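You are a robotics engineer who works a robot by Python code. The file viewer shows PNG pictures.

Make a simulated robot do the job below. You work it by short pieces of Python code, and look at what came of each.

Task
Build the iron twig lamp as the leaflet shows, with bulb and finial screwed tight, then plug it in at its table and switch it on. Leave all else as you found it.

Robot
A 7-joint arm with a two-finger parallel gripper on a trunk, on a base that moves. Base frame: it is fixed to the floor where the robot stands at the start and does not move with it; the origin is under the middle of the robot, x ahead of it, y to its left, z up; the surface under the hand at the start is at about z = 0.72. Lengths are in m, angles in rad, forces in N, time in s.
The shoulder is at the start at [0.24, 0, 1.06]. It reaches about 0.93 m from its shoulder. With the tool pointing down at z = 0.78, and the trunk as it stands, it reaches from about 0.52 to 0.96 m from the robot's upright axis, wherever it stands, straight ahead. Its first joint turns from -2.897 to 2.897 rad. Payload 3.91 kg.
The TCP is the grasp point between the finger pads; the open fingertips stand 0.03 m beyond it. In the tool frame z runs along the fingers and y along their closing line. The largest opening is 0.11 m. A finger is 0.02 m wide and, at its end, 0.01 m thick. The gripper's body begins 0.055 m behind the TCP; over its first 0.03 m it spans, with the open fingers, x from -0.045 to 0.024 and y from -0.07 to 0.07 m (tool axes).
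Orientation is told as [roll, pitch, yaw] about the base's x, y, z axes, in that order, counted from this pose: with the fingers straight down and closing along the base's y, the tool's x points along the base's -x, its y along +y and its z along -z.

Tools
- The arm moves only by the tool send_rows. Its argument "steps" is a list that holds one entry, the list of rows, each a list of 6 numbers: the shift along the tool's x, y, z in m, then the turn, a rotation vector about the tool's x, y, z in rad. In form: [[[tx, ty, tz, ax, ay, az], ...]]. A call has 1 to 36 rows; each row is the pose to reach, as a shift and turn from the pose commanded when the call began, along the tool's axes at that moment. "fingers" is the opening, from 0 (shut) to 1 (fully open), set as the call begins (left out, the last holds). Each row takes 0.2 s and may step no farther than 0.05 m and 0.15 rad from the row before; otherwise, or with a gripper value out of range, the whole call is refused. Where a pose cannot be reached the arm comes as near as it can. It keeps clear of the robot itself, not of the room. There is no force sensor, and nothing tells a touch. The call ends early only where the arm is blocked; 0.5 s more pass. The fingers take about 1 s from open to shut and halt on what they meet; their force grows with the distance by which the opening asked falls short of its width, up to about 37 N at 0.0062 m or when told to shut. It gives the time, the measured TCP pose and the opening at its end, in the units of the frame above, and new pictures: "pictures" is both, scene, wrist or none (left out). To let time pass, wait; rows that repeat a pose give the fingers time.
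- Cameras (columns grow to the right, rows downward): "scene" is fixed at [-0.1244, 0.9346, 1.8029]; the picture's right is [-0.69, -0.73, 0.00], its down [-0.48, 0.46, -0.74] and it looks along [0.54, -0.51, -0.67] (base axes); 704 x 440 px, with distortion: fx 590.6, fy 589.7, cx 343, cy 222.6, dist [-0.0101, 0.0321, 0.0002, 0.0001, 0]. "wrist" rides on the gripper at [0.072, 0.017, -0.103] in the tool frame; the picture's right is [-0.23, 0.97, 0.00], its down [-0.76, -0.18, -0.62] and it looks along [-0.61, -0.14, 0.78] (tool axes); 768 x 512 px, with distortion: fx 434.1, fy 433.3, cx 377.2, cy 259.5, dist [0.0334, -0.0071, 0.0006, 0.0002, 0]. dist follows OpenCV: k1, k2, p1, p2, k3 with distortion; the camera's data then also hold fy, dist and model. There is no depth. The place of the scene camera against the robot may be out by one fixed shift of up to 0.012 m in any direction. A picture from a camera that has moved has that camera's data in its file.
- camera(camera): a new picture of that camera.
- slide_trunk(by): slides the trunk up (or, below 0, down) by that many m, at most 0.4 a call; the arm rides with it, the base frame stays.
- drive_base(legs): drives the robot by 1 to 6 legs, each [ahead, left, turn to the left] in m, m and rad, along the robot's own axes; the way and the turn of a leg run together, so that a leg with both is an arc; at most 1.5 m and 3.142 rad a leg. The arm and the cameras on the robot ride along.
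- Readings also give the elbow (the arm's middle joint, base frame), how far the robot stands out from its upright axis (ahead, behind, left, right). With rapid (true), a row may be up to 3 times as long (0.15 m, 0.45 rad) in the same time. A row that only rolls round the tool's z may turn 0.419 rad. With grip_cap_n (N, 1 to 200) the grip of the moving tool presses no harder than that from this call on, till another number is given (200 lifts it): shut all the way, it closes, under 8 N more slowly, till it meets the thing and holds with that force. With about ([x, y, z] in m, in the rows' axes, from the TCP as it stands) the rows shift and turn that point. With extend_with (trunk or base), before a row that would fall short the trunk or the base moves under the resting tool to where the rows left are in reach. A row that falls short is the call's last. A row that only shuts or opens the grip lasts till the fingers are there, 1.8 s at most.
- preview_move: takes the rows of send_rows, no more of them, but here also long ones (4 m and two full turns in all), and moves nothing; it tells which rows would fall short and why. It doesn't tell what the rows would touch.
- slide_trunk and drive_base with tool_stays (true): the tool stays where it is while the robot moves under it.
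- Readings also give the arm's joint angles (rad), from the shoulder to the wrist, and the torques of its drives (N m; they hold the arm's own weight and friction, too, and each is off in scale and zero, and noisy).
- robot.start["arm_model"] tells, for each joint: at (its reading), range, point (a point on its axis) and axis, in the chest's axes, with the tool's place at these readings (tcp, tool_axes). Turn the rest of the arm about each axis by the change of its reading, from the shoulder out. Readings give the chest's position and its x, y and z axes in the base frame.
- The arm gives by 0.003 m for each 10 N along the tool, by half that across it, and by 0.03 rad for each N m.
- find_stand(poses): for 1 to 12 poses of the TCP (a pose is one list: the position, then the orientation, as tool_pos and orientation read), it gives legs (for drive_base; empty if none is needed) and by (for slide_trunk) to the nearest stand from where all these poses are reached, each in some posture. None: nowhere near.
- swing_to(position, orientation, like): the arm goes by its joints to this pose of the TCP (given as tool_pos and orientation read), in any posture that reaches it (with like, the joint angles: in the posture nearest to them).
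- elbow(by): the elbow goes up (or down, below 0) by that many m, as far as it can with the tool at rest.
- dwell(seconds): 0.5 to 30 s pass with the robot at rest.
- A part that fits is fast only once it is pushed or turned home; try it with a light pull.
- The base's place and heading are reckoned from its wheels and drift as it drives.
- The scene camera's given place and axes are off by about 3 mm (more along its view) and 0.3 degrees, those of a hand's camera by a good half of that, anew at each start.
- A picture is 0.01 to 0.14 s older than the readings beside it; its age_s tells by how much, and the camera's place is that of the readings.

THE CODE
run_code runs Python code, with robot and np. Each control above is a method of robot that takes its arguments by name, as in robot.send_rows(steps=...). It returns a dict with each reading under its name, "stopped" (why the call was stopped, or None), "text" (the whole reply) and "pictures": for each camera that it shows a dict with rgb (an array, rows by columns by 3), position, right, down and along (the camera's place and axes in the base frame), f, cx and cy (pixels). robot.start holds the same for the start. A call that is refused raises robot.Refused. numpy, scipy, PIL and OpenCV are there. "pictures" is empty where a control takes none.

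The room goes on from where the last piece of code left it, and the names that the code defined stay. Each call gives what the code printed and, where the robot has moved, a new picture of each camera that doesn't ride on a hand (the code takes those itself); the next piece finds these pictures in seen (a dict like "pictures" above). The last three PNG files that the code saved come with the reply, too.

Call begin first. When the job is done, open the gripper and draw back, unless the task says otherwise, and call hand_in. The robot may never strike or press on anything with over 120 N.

Request:
begin()

```text
The code runs in /workdir/runs/start0.
time: 0.0
tool_pos: [0.5226, 0.0356, 1.1654]
orientation: [-0.001, 0.001, 0.0]
finger_gap: 0.11
joint angles: [1.07, 1.943, -0.808, 2.094, -0.815, 1.955, -1.812]
joint torques: [0.34, 13.23, 7.47, -6.02, 0.08, 0.01, 0.01]
elbow: [0.4194, -0.2702, 1.2106]
trunk travel left (down, up): [-0.575, 0.107]
robot x, y, heading: [0.0043, 0.0001, -0.003]
stands out: [0.567, 0.34, 0.34, 0.341]
chest position: [0.1398, 0.0007, 1.0596]
chest axes: [[1.0, 0.0, 0.0], [0.0, 1.0, 0.0], [0.0, 0.0, 1.0]]
at 0 s; pictures: scene
```

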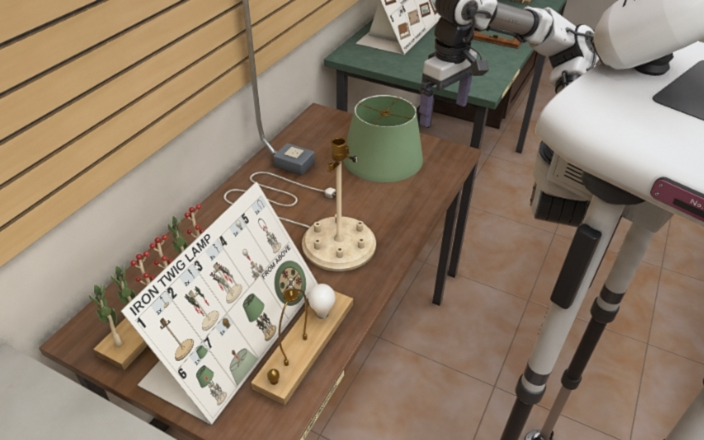

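```python
from PIL import Image
import cv2, json
print(robot.start.keys())
print(robot.start['arm_model'])
r=robot.camera(camera='wrist')
print(r['text'])
p=r['pictures']['wrist']
print({k:v for k,v in p.items() if k!='rgb'})
Image.fromarray(p['rgb']).save('w0.png')
s=robot.start['pictures']['scene']
print({k:v for k,v in s.items() if k!='rgb'})
Image.fromarray(s['rgb']).resize((1760,1100),Image.LANCZOS).save('s0.png')
```

```text
dict_keys(['stopped', 'text', 'time', 'tool_pos', 'orientation', 'finger_gap', 'joint angles', 'joint torques', 'elbow', 'trunk travel left (down, up)', 'robot x, y, heading', 'stands out', 'chest position', 'chest axes', 'pictures', 'arm_model'])
{'at': [1.06901, 1.9422, -0.80879, 2.09474, -0.81489, 1.95564, -1.81113], 'range': [[-2.86234, 2.86234], [-1.15192, 2.16421], [-2.56563, 2.56563], [0.03491, 2.56563], [-2.86234, 2.86234], [-2.00713, 2.00713], [-3.00197, 3.00197]], 'point': [[0.1, 0.0, 0.1], [0.1, 0.0, 0.0], [0.1484, -0.0882, 0.0392], [0.2795, -0.2741, 0.1533], [0.3276, -0.1853, 0.219], [0.3816, 0.0351, 0.3109], [0.3817, 0.0351, 0.2409]], 'axis': [[0.0, 0.0, -1.0], [-0.8767, -0.481, 0.0], [0.4482, -0.817, 0.3629], [-0.7316, -0.1018, 0.6741], [0.2206, 0.9002, 0.3754], [-0.9712, 0.2382, -0.0004], [0.0004, -0.0001, -1.0]], 'slides': [False, False, False, False, False, False, False], 'tcp': [0.3817, 0.035, 0.1059], 'tool_axes': [[-1.0, 0.0002, -0.0004], [0.0002, 1.0, -0.0001], [0.0004, -0.0001, -1.0]]}
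taken
{'position': array([0.4498, 0.0527, 1.2688]), 'right': array([2.266e-01, 9.740e-01, 3.000e-04]), 'down': array([ 0.7614, -0.1774,  0.6235]), 'along': array([ 0.6074, -0.141 , -0.7818]), 'f': 434.1, 'cx': 377.2, 'cy': 259.5, 'fy': 433.3, 'dist': array([ 0.0334, -0.0071,  0.0006,  0.0002,  0.    ]), 'model': 'radial', 'age_s': 0.026}
{'position': array([-0.1244,  0.9346,  1.8029]), 'right': array([-0.688 , -0.7257,  0.    ]), 'down': array([-0.4846,  0.4593, -0.7445]), 'along': array([ 0.5403, -0.5122, -0.6677]), 'f': 590.6, 'cx': 343.0, 'cy': 222.6, 'fy': 589.7, 'dist': array([-0.0101,  0.0321,  0.0002,  0.0001,  0.    ]), 'model': 'radial', 'age_s': 0.044}
at 0 s; pictures: w0.png, s0.png
```

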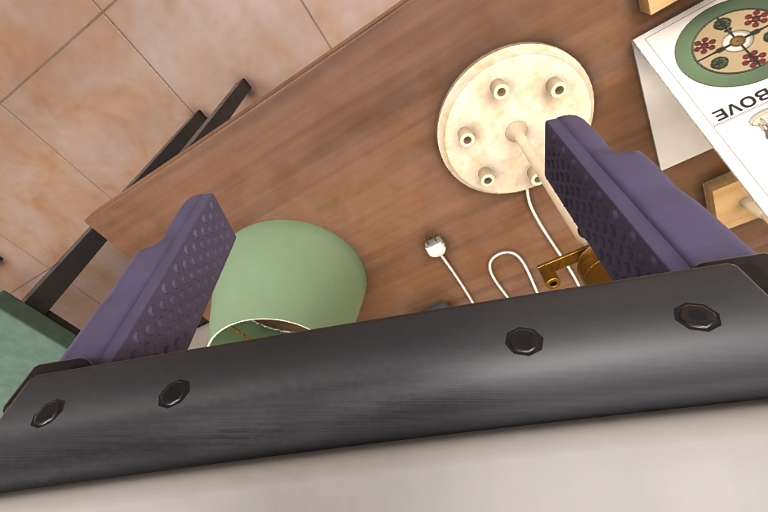

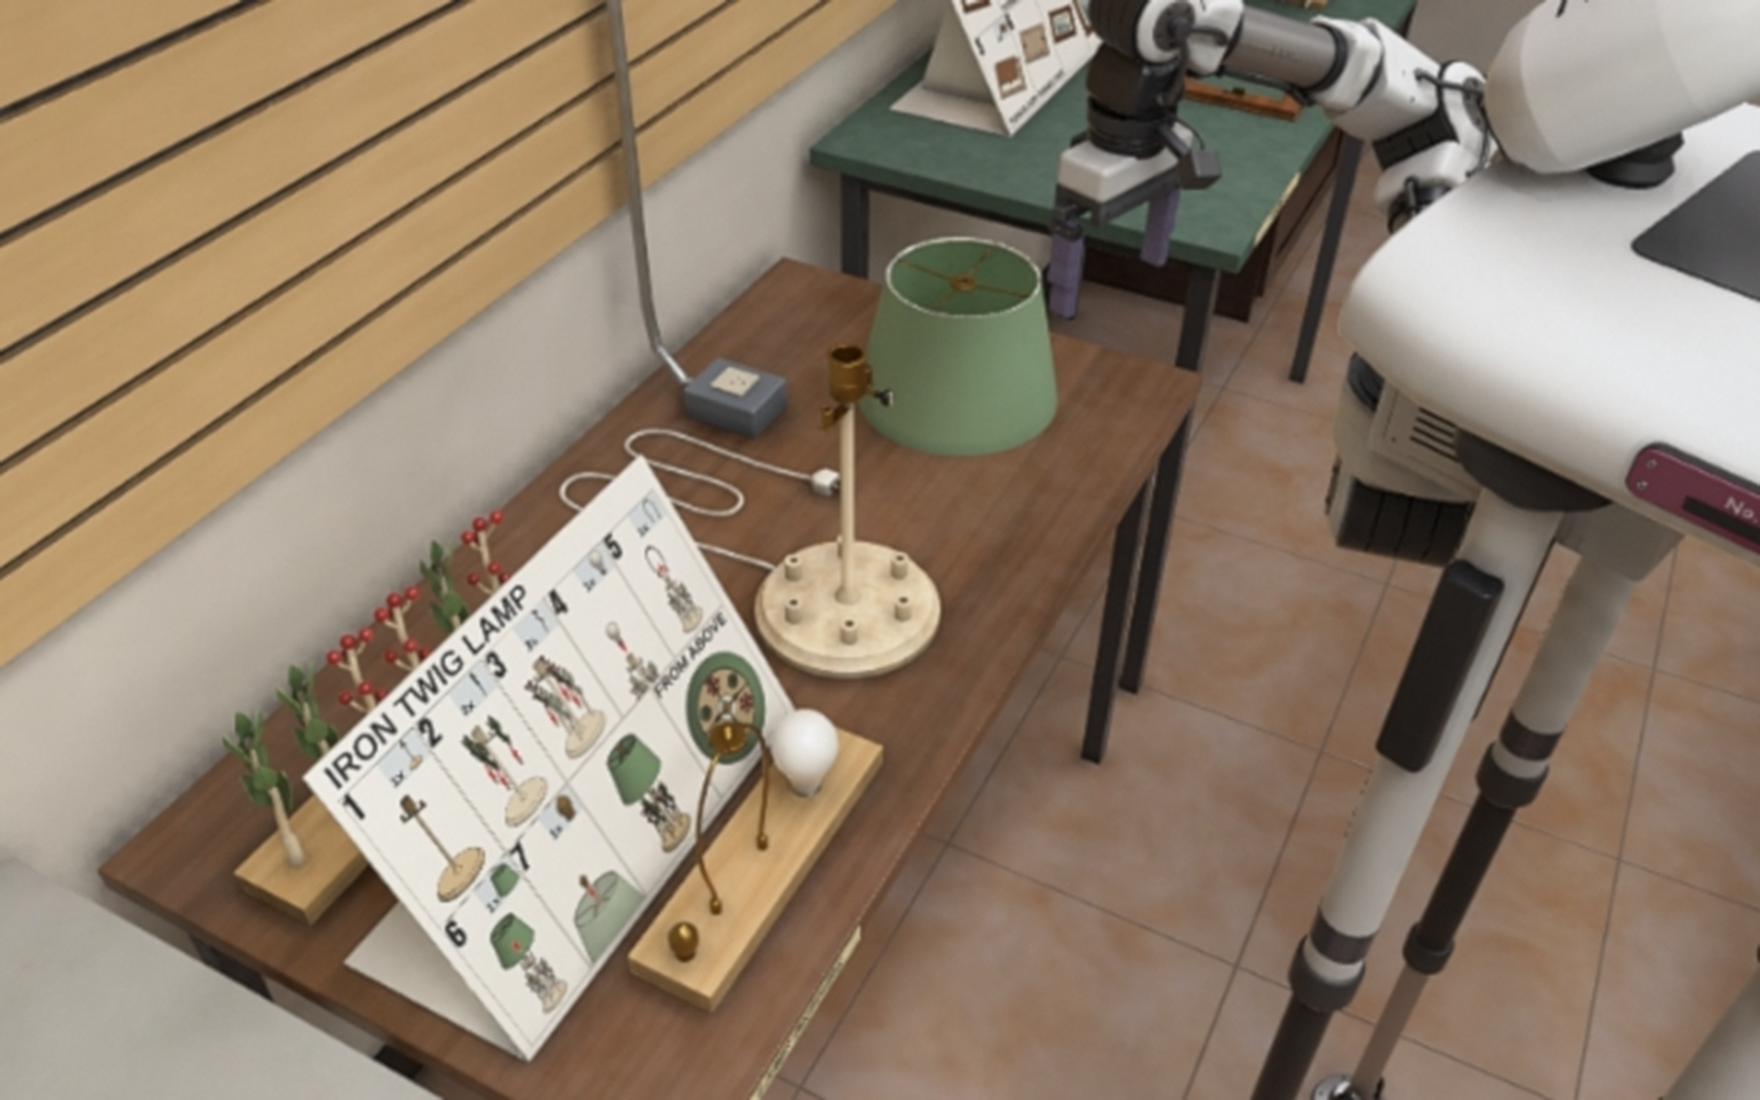

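```python
from scipy.spatial.transform import Rotation as Rot
R0=np.diag([-1.,1,-1])
np.set_printoptions(precision=4,suppress=True,linewidth=150)
def o2R(o): return Rot.from_euler('xyz',o).as_matrix()@R0
def R2o(R): return Rot.from_matrix(R@R0.T).as_euler('xyz')
def Kof(p): return np.array([[p['f'],0,p['cx']],[0,p['fy'],p['cy']],[0,0,1]])
def camR(p):
    M=np.array([p['right'],p['down'],p['along']],float).T
    u,s,vt=np.linalg.svd(M); return u@vt
def ray(p,uv):
    n=cv2.undistortPoints(np.array([[uv]],float),Kof(p),np.array(p['dist'],float))[0,0]
    d=camR(p)@np.array([n[0],n[1],1]); return np.array(p['position'],float),d/np.linalg.norm(d)
def onz(p,uv,z):
    o,d=ray(p,uv); return o+d*(z-o[2])/d[2]
def proj(p,X):
    X=np.atleast_2d(np.array(X,float)); c=(X-np.array(p['position']))@camR(p)
    return cv2.projectPoints(c,np.zeros(3),np.zeros(3),Kof(p),np.array(p['dist'],float))[0][:,0]
def tri(obs):
    A=np.zeros((3,3));b=np.zeros(3)
    for p,uv in obs:
        o,d=ray(p,uv);M=np.eye(3)-np.outer(d,d);A+=M;b+=M@o
    X=np.linalg.solve(A,b)
    return X,[np.round(proj(p,X)[0]-np.array(uv),1) for p,uv in obs]
S0=s;W0=p
for n,uv in dict(base=(848,610),shade=(960,400),socket=(735,410),plug=(825,485),tabc1=(785,258),tabc2=(1200,375),tabc3=(103,872),front=(760,1095),leaf_bl=(530,1058),leaf_br=(795,715),leaf_back=(345,962),rack1=(712,1010),rack2=(882,765),rack3=(632,975),tw_rack=(310,925),tw_rack2=(238,888)).items():
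    print(n,onz(S0,np.array(uv)/2.5,0.72))
print(tri([(S0,np.array((848,595))/2.5),(W0,(517,131))]))
print(tri([(S0,np.array((825,482))/2.5),(W0,(435,246))]))
print(tri([(S0,np.array((1200,375))/2.5),(W0,(86,220))]))
```

```text
base [0.6973 0.1694 0.72  ]
shade [ 0.8763 -0.1901  0.72  ]
socket [1.0531 0.0269 0.72  ]
plug [0.8682 0.0456 0.72  ]
tabc1 [ 1.2841 -0.2588  0.72  ]
tabc2 [ 0.7035 -0.4515  0.72  ]
tabc3 [0.9077 0.8783 0.72  ]
front [0.3465 0.5931 0.72  ]
leaf_bl [0.4964 0.7056 0.72  ]
leaf_br [0.6248 0.3088 0.72  ]
leaf_back [0.6772 0.7687 0.72  ]
rack1 [0.4298 0.5732 0.72  ]
rack2 [0.5205 0.2912 0.72  ]
rack3 [0.5011 0.601  0.72  ]
tw_rack [0.7309 0.7723 0.72  ]
tw_rack2 [0.8094 0.7995 0.72  ]
(array([0.6947, 0.1729, 0.7468]), [array([-0.3, -0.3]), array([-0.4, -0.8])])
(array([0.8643, 0.0488, 0.7283]), [array([0.1, 0.1]), array([0.1, 0.2])])
(array([ 0.7045, -0.4527,  0.7188]), [array([-0.1,  0. ]), array([-0.2, -0.1])])
at 0 s; pictures: none, as the robot has not moved
```

```python
class St: pass
G=St(); G.r=robot.start; G.P=np.array(robot.start['tool_pos']); G.R=o2R(robot.start['orientation']); G.pics={}
def upd(r,sync=False):
    G.r=r
    if sync or r.get('stopped'):
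        G.P=np.array(r['tool_pos']); G.R=o2R(r['orientation'])
    return r
def meas(): return np.array(G.r['tool_pos']),o2R(G.r['orientation'])
def mkrows(poses,step=0.04,astep=0.12,P0=None,R0_=None):
    P=G.P if P0 is None else P0; R=G.R if R0_ is None else R0_
    out=[]
    for (P1,R1) in poses:
        P1=np.array(P1,float)
        rv=Rot.from_matrix(R.T@R1).as_rotvec()
        n=max(1,int(np.ceil(np.linalg.norm(P1-P)/step-1e-6)),int(np.ceil(np.linalg.norm(rv)/astep-1e-6)))
        for i in range(1,n+1):
            out.append((P+(P1-P)*i/n,R@Rot.from_rotvec(rv*i/n).as_matrix()))
        P,R=P1,R1
    return out
def rel(ps):
    return [list(map(float,np.r_[G.R.T@(P-G.P),Rot.from_matrix(G.R.T@R).as_rotvec()])) for P,R in ps]
def status():
    r=G.r;P,R=meas()
    print('t=%.1f'%r['time'],'pos',P,'ori',np.array(r['orientation']),'gap',r['finger_gap'],'err mm',np.round((P-G.P)*1000,1),'aerr',np.round(Rot.from_matrix(R@G.R.T).as_rotvec(),3),'stop',r['stopped'])
def path(poses,fingers=None,step=0.04,astep=0.12,hold=0,quiet=False,**kw):
    ps=mkrows(poses,step,astep); ps+= [ps[-1]]*hold
    while ps:
        n=0
        while n<min(36,len(ps)) and np.linalg.norm(Rot.from_matrix(G.R.T@ps[n][1]).as_rotvec())<2.9: n+=1
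        ch,ps=ps[:n],ps[n:]
        a=dict(steps=[rel(ch)],**kw)
        if fingers is not None: a['fingers']=float(fingers)
        r=robot.send_rows(**a)
        G.P,G.R=ch[-1][0].copy(),ch[-1][1].copy()
        want=G.P.copy()
        upd(r)
        if r['stopped']:
            print('STOPPED',r['text'],'wanted',want); return r
    if not quiet: status()
    return r
def go(P=None,R=None,**kw):
    return path([(G.P if P is None else P,G.R if R is None else R)],**kw)
def prev(poses):
    ps=[(np.array(P,float),R) for P,R in poses]
    r=robot.preview_move(steps=[rel(ps)]); print(r['text']); return r
def snap(name,cam='wrist',rot=False,scale=1,save=True):
    p=robot.camera(camera=cam)['pictures'][cam]; G.pics[name]=p
    p['tool']=meas()
    if save:
        im=Image.fromarray(p['rgb'])
        if rot: im=im.rotate(180)
        if scale!=1: im=im.resize((int(im.width*scale),int(im.height*scale)),Image.LANCZOS)
        im.save(name+'.png')
    return p
def Rz(a): return Rot.from_rotvec([0,0,a]).as_matrix()
def TR(yaw,tilt=0,roll=0):
    # tilt>0: fingers point forward along heading yaw; roll about tool z
    return Rz(yaw)@Rot.from_rotvec([0,-tilt,0]).as_matrix()@R0@Rz(roll)
CAMT=np.array([0.072,0.017,-0.103])
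CRT=o2R(robot.start['orientation']).T@camR(W0)
def lookpose(X,R,dist,uv=(377,150)):
    n=np.array([(uv[0]-377.2)/434.1,(uv[1]-259.5)/433.3,1]);n/=np.linalg.norm(n)
    d=R@CRT@n
    return np.array(X)-d*dist-R@CAMT
TH=np.arctan2(0.323,0.946); U=np.array([np.cos(TH),np.sin(TH),0]); V=np.array([-np.sin(TH),np.cos(TH),0]); Z=np.array([0,0,1.])
def onvert(p,uv,xy):
    o,d=ray(p,uv); t=np.dot(np.array(xy[:2])-o[:2],d[:2])/np.dot(d[:2],d[:2]); return o+d*t
print(onvert(S0,np.array((847,355))/2.5,(0.695,0.173)))
print(onvert(S0,np.array((728,735))/2.5,(0.49,0.46)))
R=TR(TH+0.2,0.45)
P=lookpose((0.62,0.53,0.85),R,0.36); print(P)
prev([(P+[0,0,0.08],R),(P,R)])
```

```text
[0.694  0.1719 1.0455]
[0.5039 0.4791 0.9244]
[0.4705 0.4616 1.0206]
every row is in reach
at 0 s; pictures: scene
```

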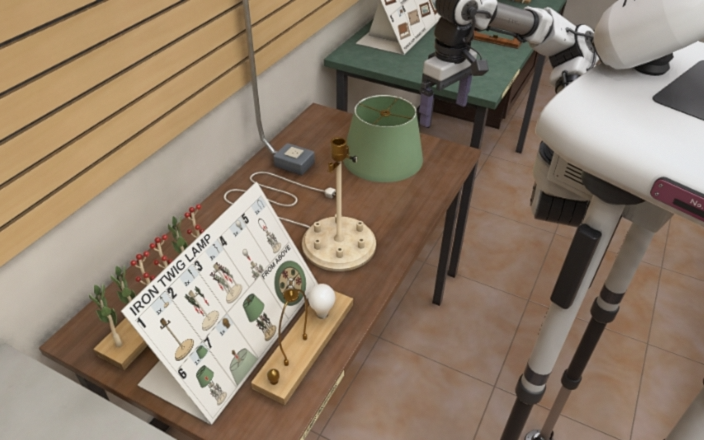

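```python
path([(P+[0,0,0.10],R),(P+[0,0,0.02],R)])
snap('w1',rot=True,scale=2)
print(G.r['text'])
```

```text
t=3.1 pos [0.4704 0.4618 1.0408] ori [ 0.    -0.448  0.527] gap 0.11 err mm [-0.1  0.2  0.2] aerr [-0.001  0.002 -0.002] stop None
time: 3.1
tool_pos: [0.4704, 0.4618, 1.0408]
orientation: [0.0, -0.448, 0.527]
finger_gap: 0.11
joint angles: [-0.194, 1.92, -1.368, 1.908, -1.625, 1.655, -1.552]
joint torques: [0.68, 17.15, 11.07, -3.76, -0.23, 0.01, 0.02]
elbow: [0.5639, 0.0979, 1.1896]
joints allow a turn about the tool's z of: [4.538, -1.396]
trunk travel left (down, up): [-0.575, 0.107]
robot x, y, heading: [0.0043, 0.0001, -0.003]
stands out: [0.638, 0.34, 0.528, 0.34]
chest position: [0.1402, -0.0006, 1.0588]
chest axes: [[1.0, 0.0, 0.0001], [0.0, 1.0, 0.0001], [-0.0001, -0.0001, 1.0]]
at 3 s; pictures: scene, w1.png
```

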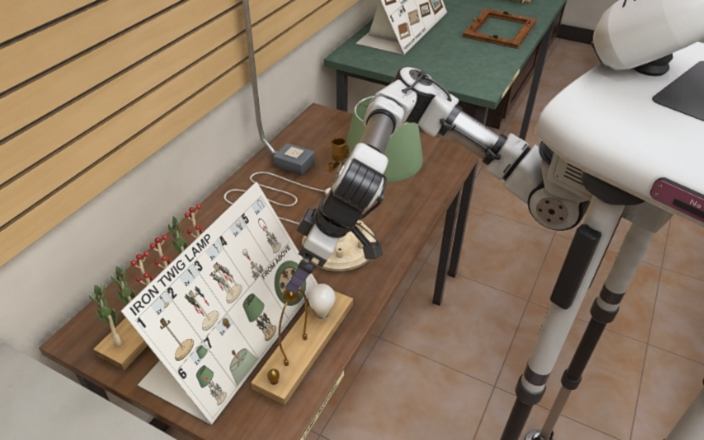

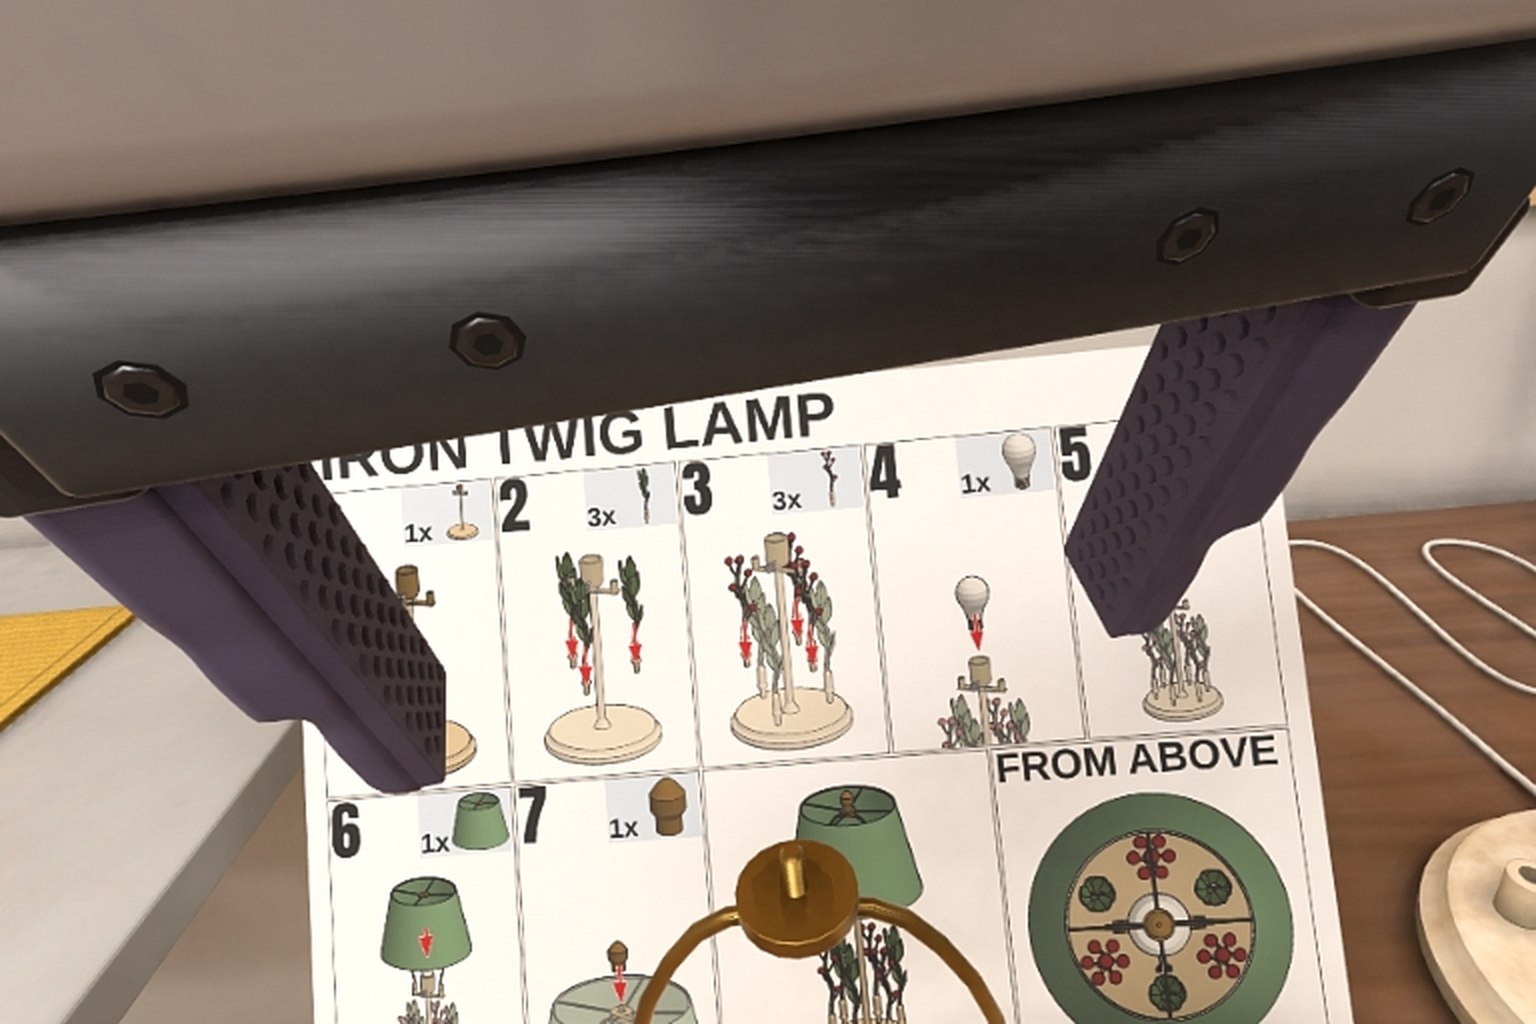

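```python
W1=G.pics['w1']
def unrot(uv,scale=2): return np.array([767-((uv[0]+.5)/scale-.5),511-((uv[1]+.5)/scale-.5)])
print('harp stud top',tri([(W1,unrot((793,850))),(S0,np.array((729,728))/2.5)]))
print('from above c',tri([(W1,unrot((1159,925))),(S0,np.array((724,708))/2.5)]))
R=TR(TH,0.25)
go((0.54,0.40,1.03),R)
snap('w2',rot=True,scale=2); print(G.r['elbow'])
go((0.50,0.60,1.03),R)
snap('w3',rot=True,scale=2); print(G.r['elbow'])
```

```text
harp stud top (array([0.5029, 0.4797, 0.9379]), [array([ 1.7, -6.7]), array([-0.7, -1.4])])
from above c (array([0.6443, 0.3796, 0.7697]), [array([ 0.2, -1.4]), array([-0.2, -0.4])])
t=4.2 pos [0.5391 0.3987 1.0327] ori [ 0.006 -0.25   0.33 ] gap 0.11 err mm [-0.9 -1.3  2.7] aerr [0.006 0.002 0.002] stop None
[0.5814, 0.0356, 1.1708]
t=5.8 pos [0.4994 0.6001 1.0314] ori [ 0.002 -0.25   0.328] gap 0.11 err mm [-0.6  0.1  1.4] aerr [ 0.002  0.001 -0.001] stop None
[0.5007, 0.2288, 1.1661]
at 6 s; pictures: scene, w2.png, w3.png
```

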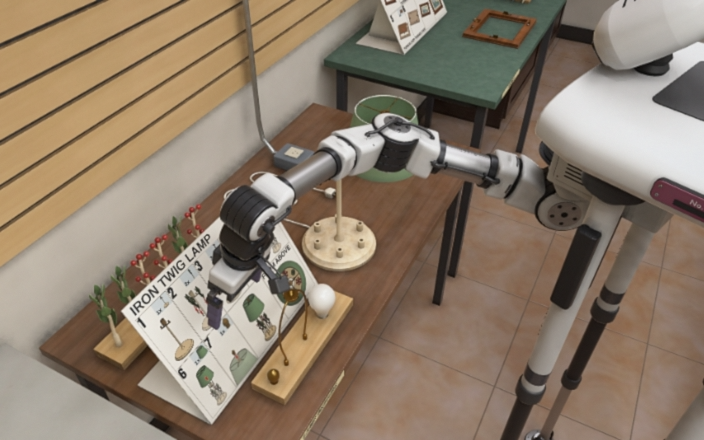

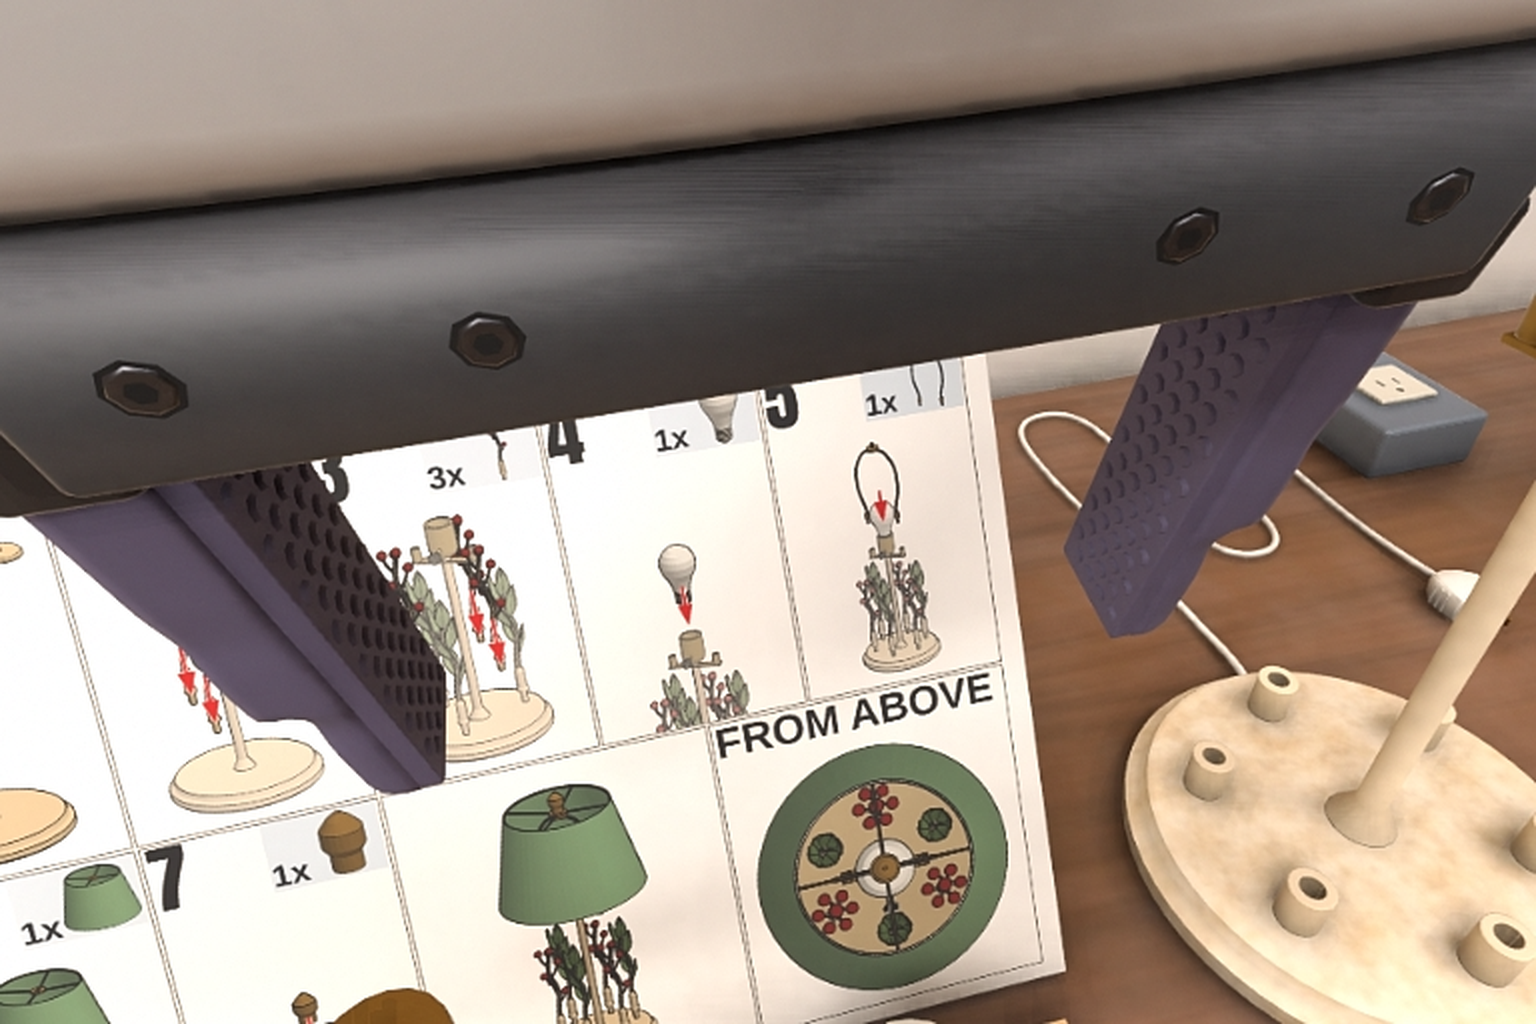

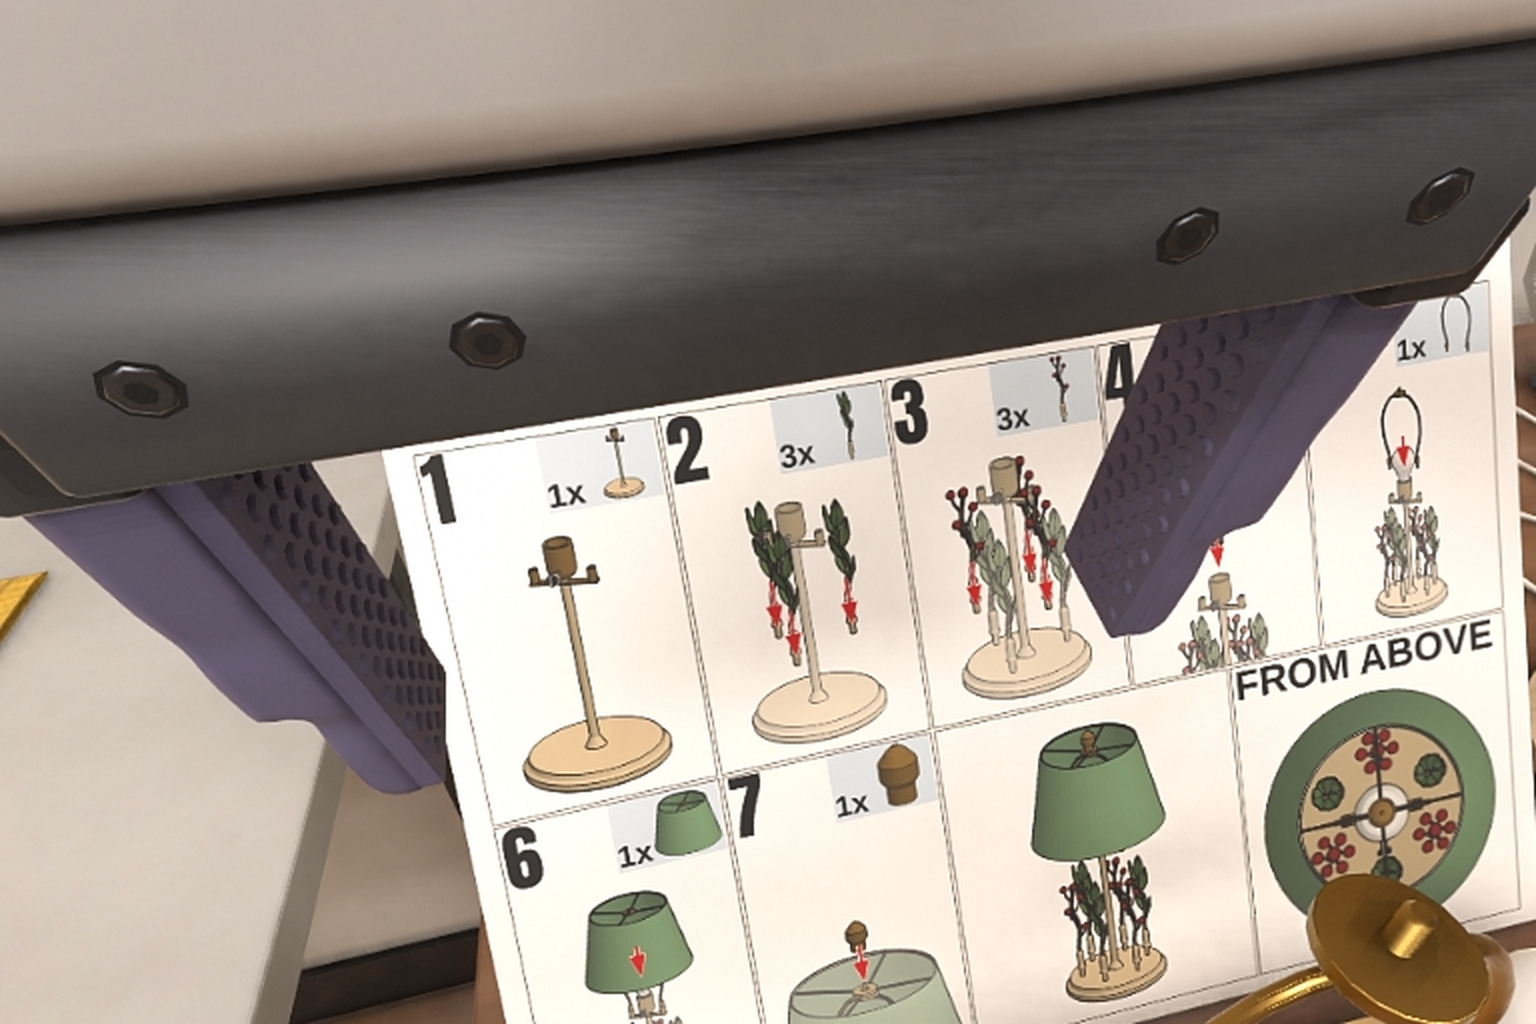

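```python
def crop(p,box,scale,name,rot=False):
    im=Image.fromarray(p['rgb'])
    if rot: im=im.rotate(180)
    im=im.crop(box); im=im.resize((int(im.width*scale),int(im.height*scale)),Image.BICUBIC); im.save(name+'.png')
crop(G.pics['w1'],(490,360,660,512),6,'c1',rot=True)
W2=G.pics['w2'];W3=G.pics['w3']
print('from above',tri([(W1,unrot((1159,925))),(W2,unrot((884,867))),(W3,unrot((1382,812)))]))
print('stud',tri([(W1,unrot((793,850))),(W3,unrot((1417,910)))]))
print('leaflet tl',tri([(W3,unrot((383,448))),(S0,np.array((305,775))/2.5)]))
print('leaflet br',tri([(W2,unrot((1066,972))),(S0,np.array((795,712))/2.5)]))
R=TR(TH,0.0)
prev([((0.55,0.6,1.12),R),((0.68,0.6,1.12),R)])
```

```text
from above (array([0.6367, 0.3809, 0.7804]), [array([ 0.4, -0.1]), array([-0.4, -1.2]), array([0.3, 1.2])])
stud (array([0.5051, 0.4798, 0.9385]), [array([ 0.8, -2. ]), array([-0.2,  2.6])])
leaflet tl (array([0.6459, 0.7532, 0.9608]), [array([-5.8, 16.1]), array([1.6, 6.3])])
leaflet br (array([0.6345, 0.3014, 0.7113]), [array([-0.5, -0.8]), array([-0.3, -0.1])])
would fall short: row 2 (row 2: the arm is stretched; short by 0.13 m and 0.0 rad; no clear posture reaches the last pose from here; it does with the base 0.141 m ahead and 0.141 to the left; with extend_with the robot looks for a place from which the rows are in reach)
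at 6 s; pictures: scene, c1.png
```

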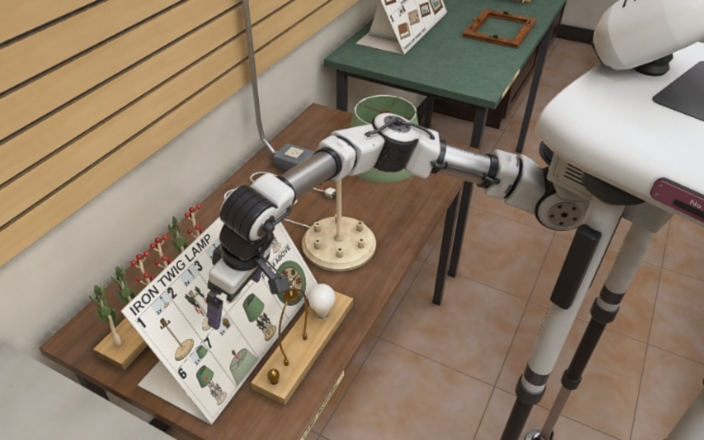

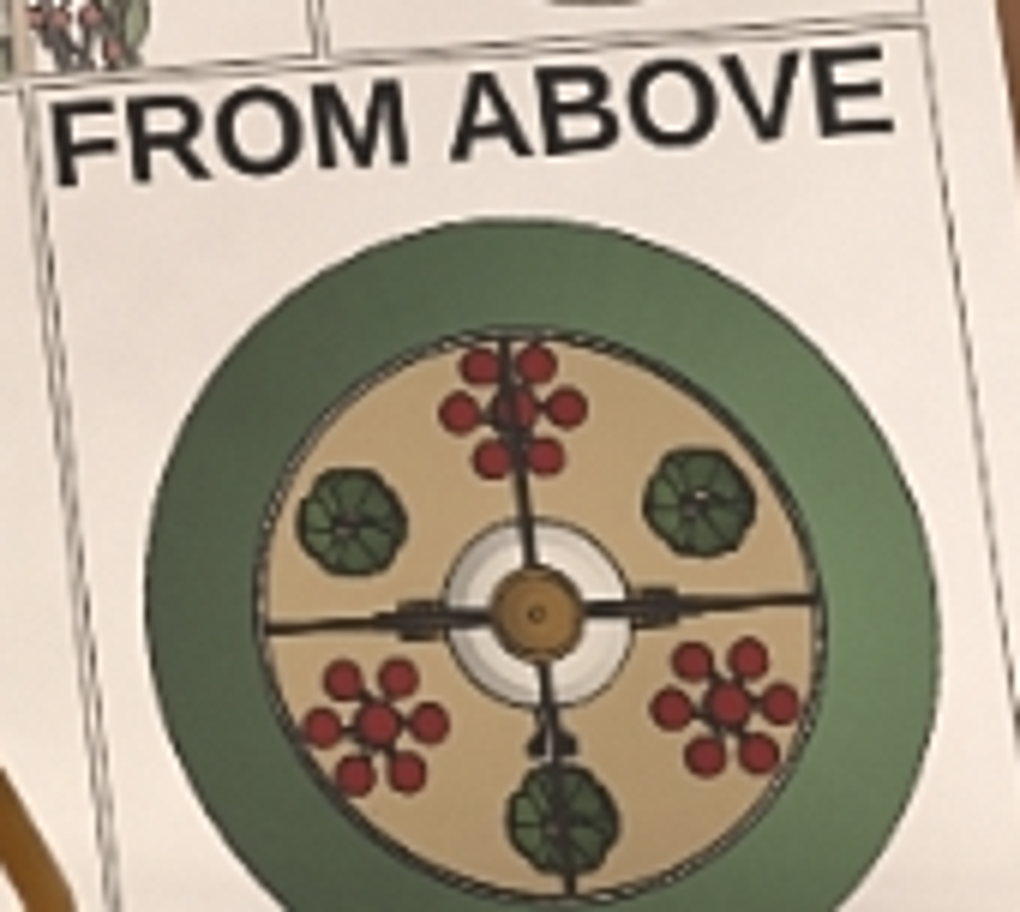

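```python
def uvz(P): return np.array([np.dot(P,U),np.dot(P,V),P[2]])
def W(u,v,z): return U*u+V*v+Z*z
path([((0.48,0.58,1.12),TR(TH,0.25)),((0.53,0.1,1.17),TR(0,0.25))])
upd(robot.slide_trunk(by=0.08),True); status()
upd(robot.drive_base(legs=[[0.045,0.18,0],[0,0,TH+0.003]]),True); print(G.r['text'])
snap('w4',rot=True,scale=2)
```

```text
t=9.5 pos [0.5292 0.0997 1.1708] ori [ 0.002 -0.256  0.   ] gap 0.11 err mm [-0.8 -0.3  0.8] aerr [ 0.002 -0.006  0.001] stop None
t=11.0 pos [0.5292 0.0999 1.2504] ori [-0.002 -0.25   0.001] gap 0.11 err mm [0. 0. 0.] aerr [0. 0. 0.] stop None
time: 14.2
tool_pos: [0.5129, 0.4487, 1.2518]
orientation: [-0.002, -0.254, 0.333]
finger_gap: 0.11
joint angles: [0.862, 1.963, -0.764, 2.154, -1.018, 1.925, -1.62]
joint torques: [0.39, 12.15, 7.44, -6.15, -0.12, -0.08, -0.02]
elbow: [0.5641, 0.1189, 1.3018]
trunk travel left (down, up): [-0.655, 0.028]
robot x, y, heading: [0.0467, 0.1828, 0.334]
stands out: [0.558, 0.34, 0.34, 0.34]
chest position: [0.1781, 0.2288, 1.14]
chest axes: [[0.9452, 0.3265, 0.0], [-0.3265, 0.9452, 0.0004], [0.0001, -0.0004, 1.0]]
at 14 s; pictures: scene, w4.png
```

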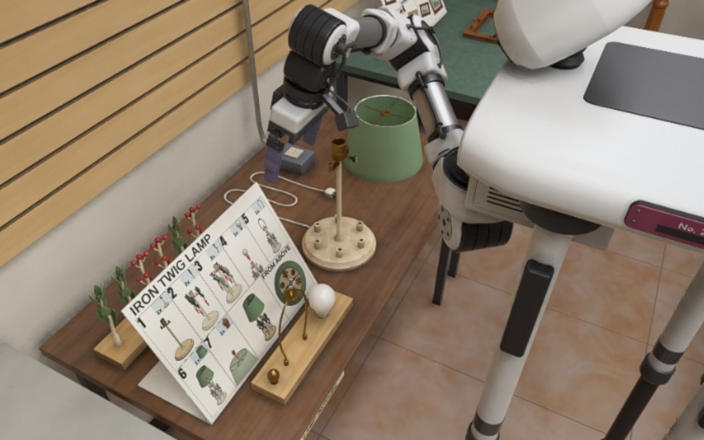

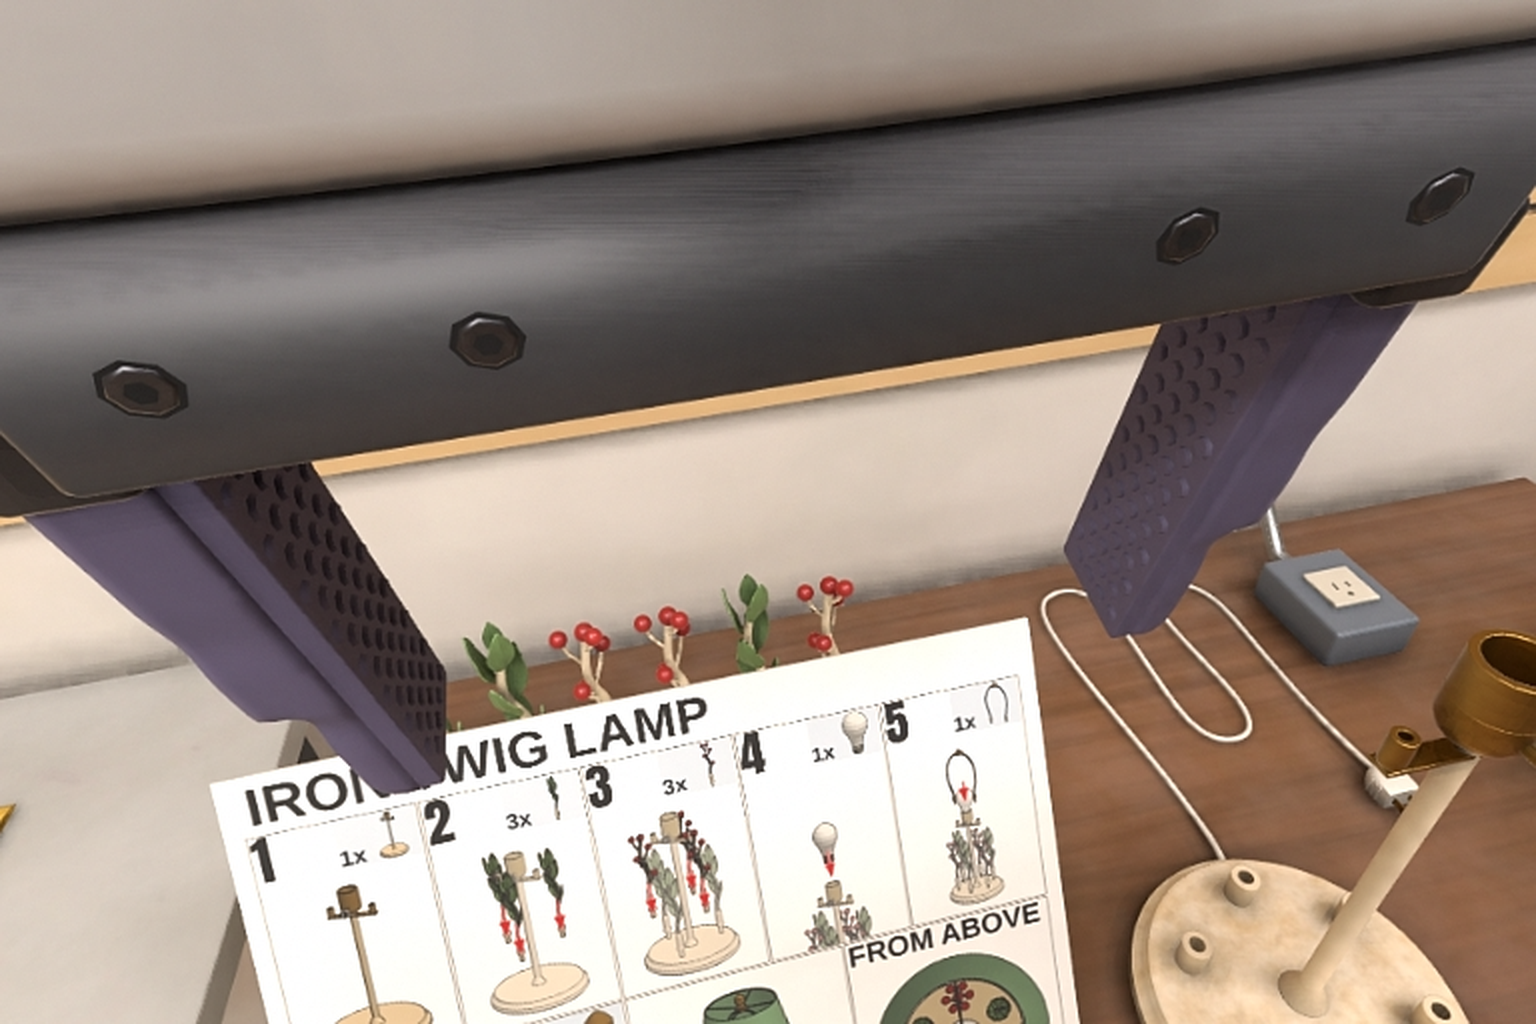

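```python
W4=G.pics['w4']
X,e=tri([(W4,unrot((211,783))),(S0,np.array((305,775))/2.5)]);print(uvz(X),e)
X,e=tri([(W4,unrot((1028,618))),(S0,np.array((641,457))/2.5)]);print(uvz(X),e)
X,e=tri([(W4,unrot((828,585))),(S0,np.array((481,522))/2.5)]);print(uvz(X),e)
R=TR(TH,0.0)
prev([(W(0.88,0.36,1.10),R),(W(0.90,0.2,1.08),R)])
go(W(0.88,0.36,1.10),R); snap('w5',rot=True,scale=2);print(G.r['elbow'])
go(W(0.90,0.2,1.08),R); snap('w6',rot=True,scale=2);print(G.r['elbow'])
```

```text
[0.8481 0.5067 0.985 ] [array([-0. , -0.1]), array([-0., -0.])]
[0.8435 0.0877 0.9849] [array([-0.1, -0.9]), array([-0.3, -0.4])]
[0.9742 0.1678 0.9152] [array([0. , 0.3]), array([0.1, 0.1])]
every row is in reach
t=16.3 pos [0.7158 0.6245 1.1001] ori [0.    0.004 0.326] gap 0.11 err mm [-0.7 -0.5  0.1] aerr [-0.001  0.004 -0.003] stop None
[0.6213, 0.2832, 1.2343]
t=17.8 pos [0.7866 0.4804 1.0796] ori [0.005 0.    0.328] gap 0.11 err mm [-0.5  0.3 -0.4] aerr [ 0.005  0.002 -0.001] stop None
[0.6153, 0.1674, 1.2192]
at 18 s; pictures: scene, w5.png, w6.png
```

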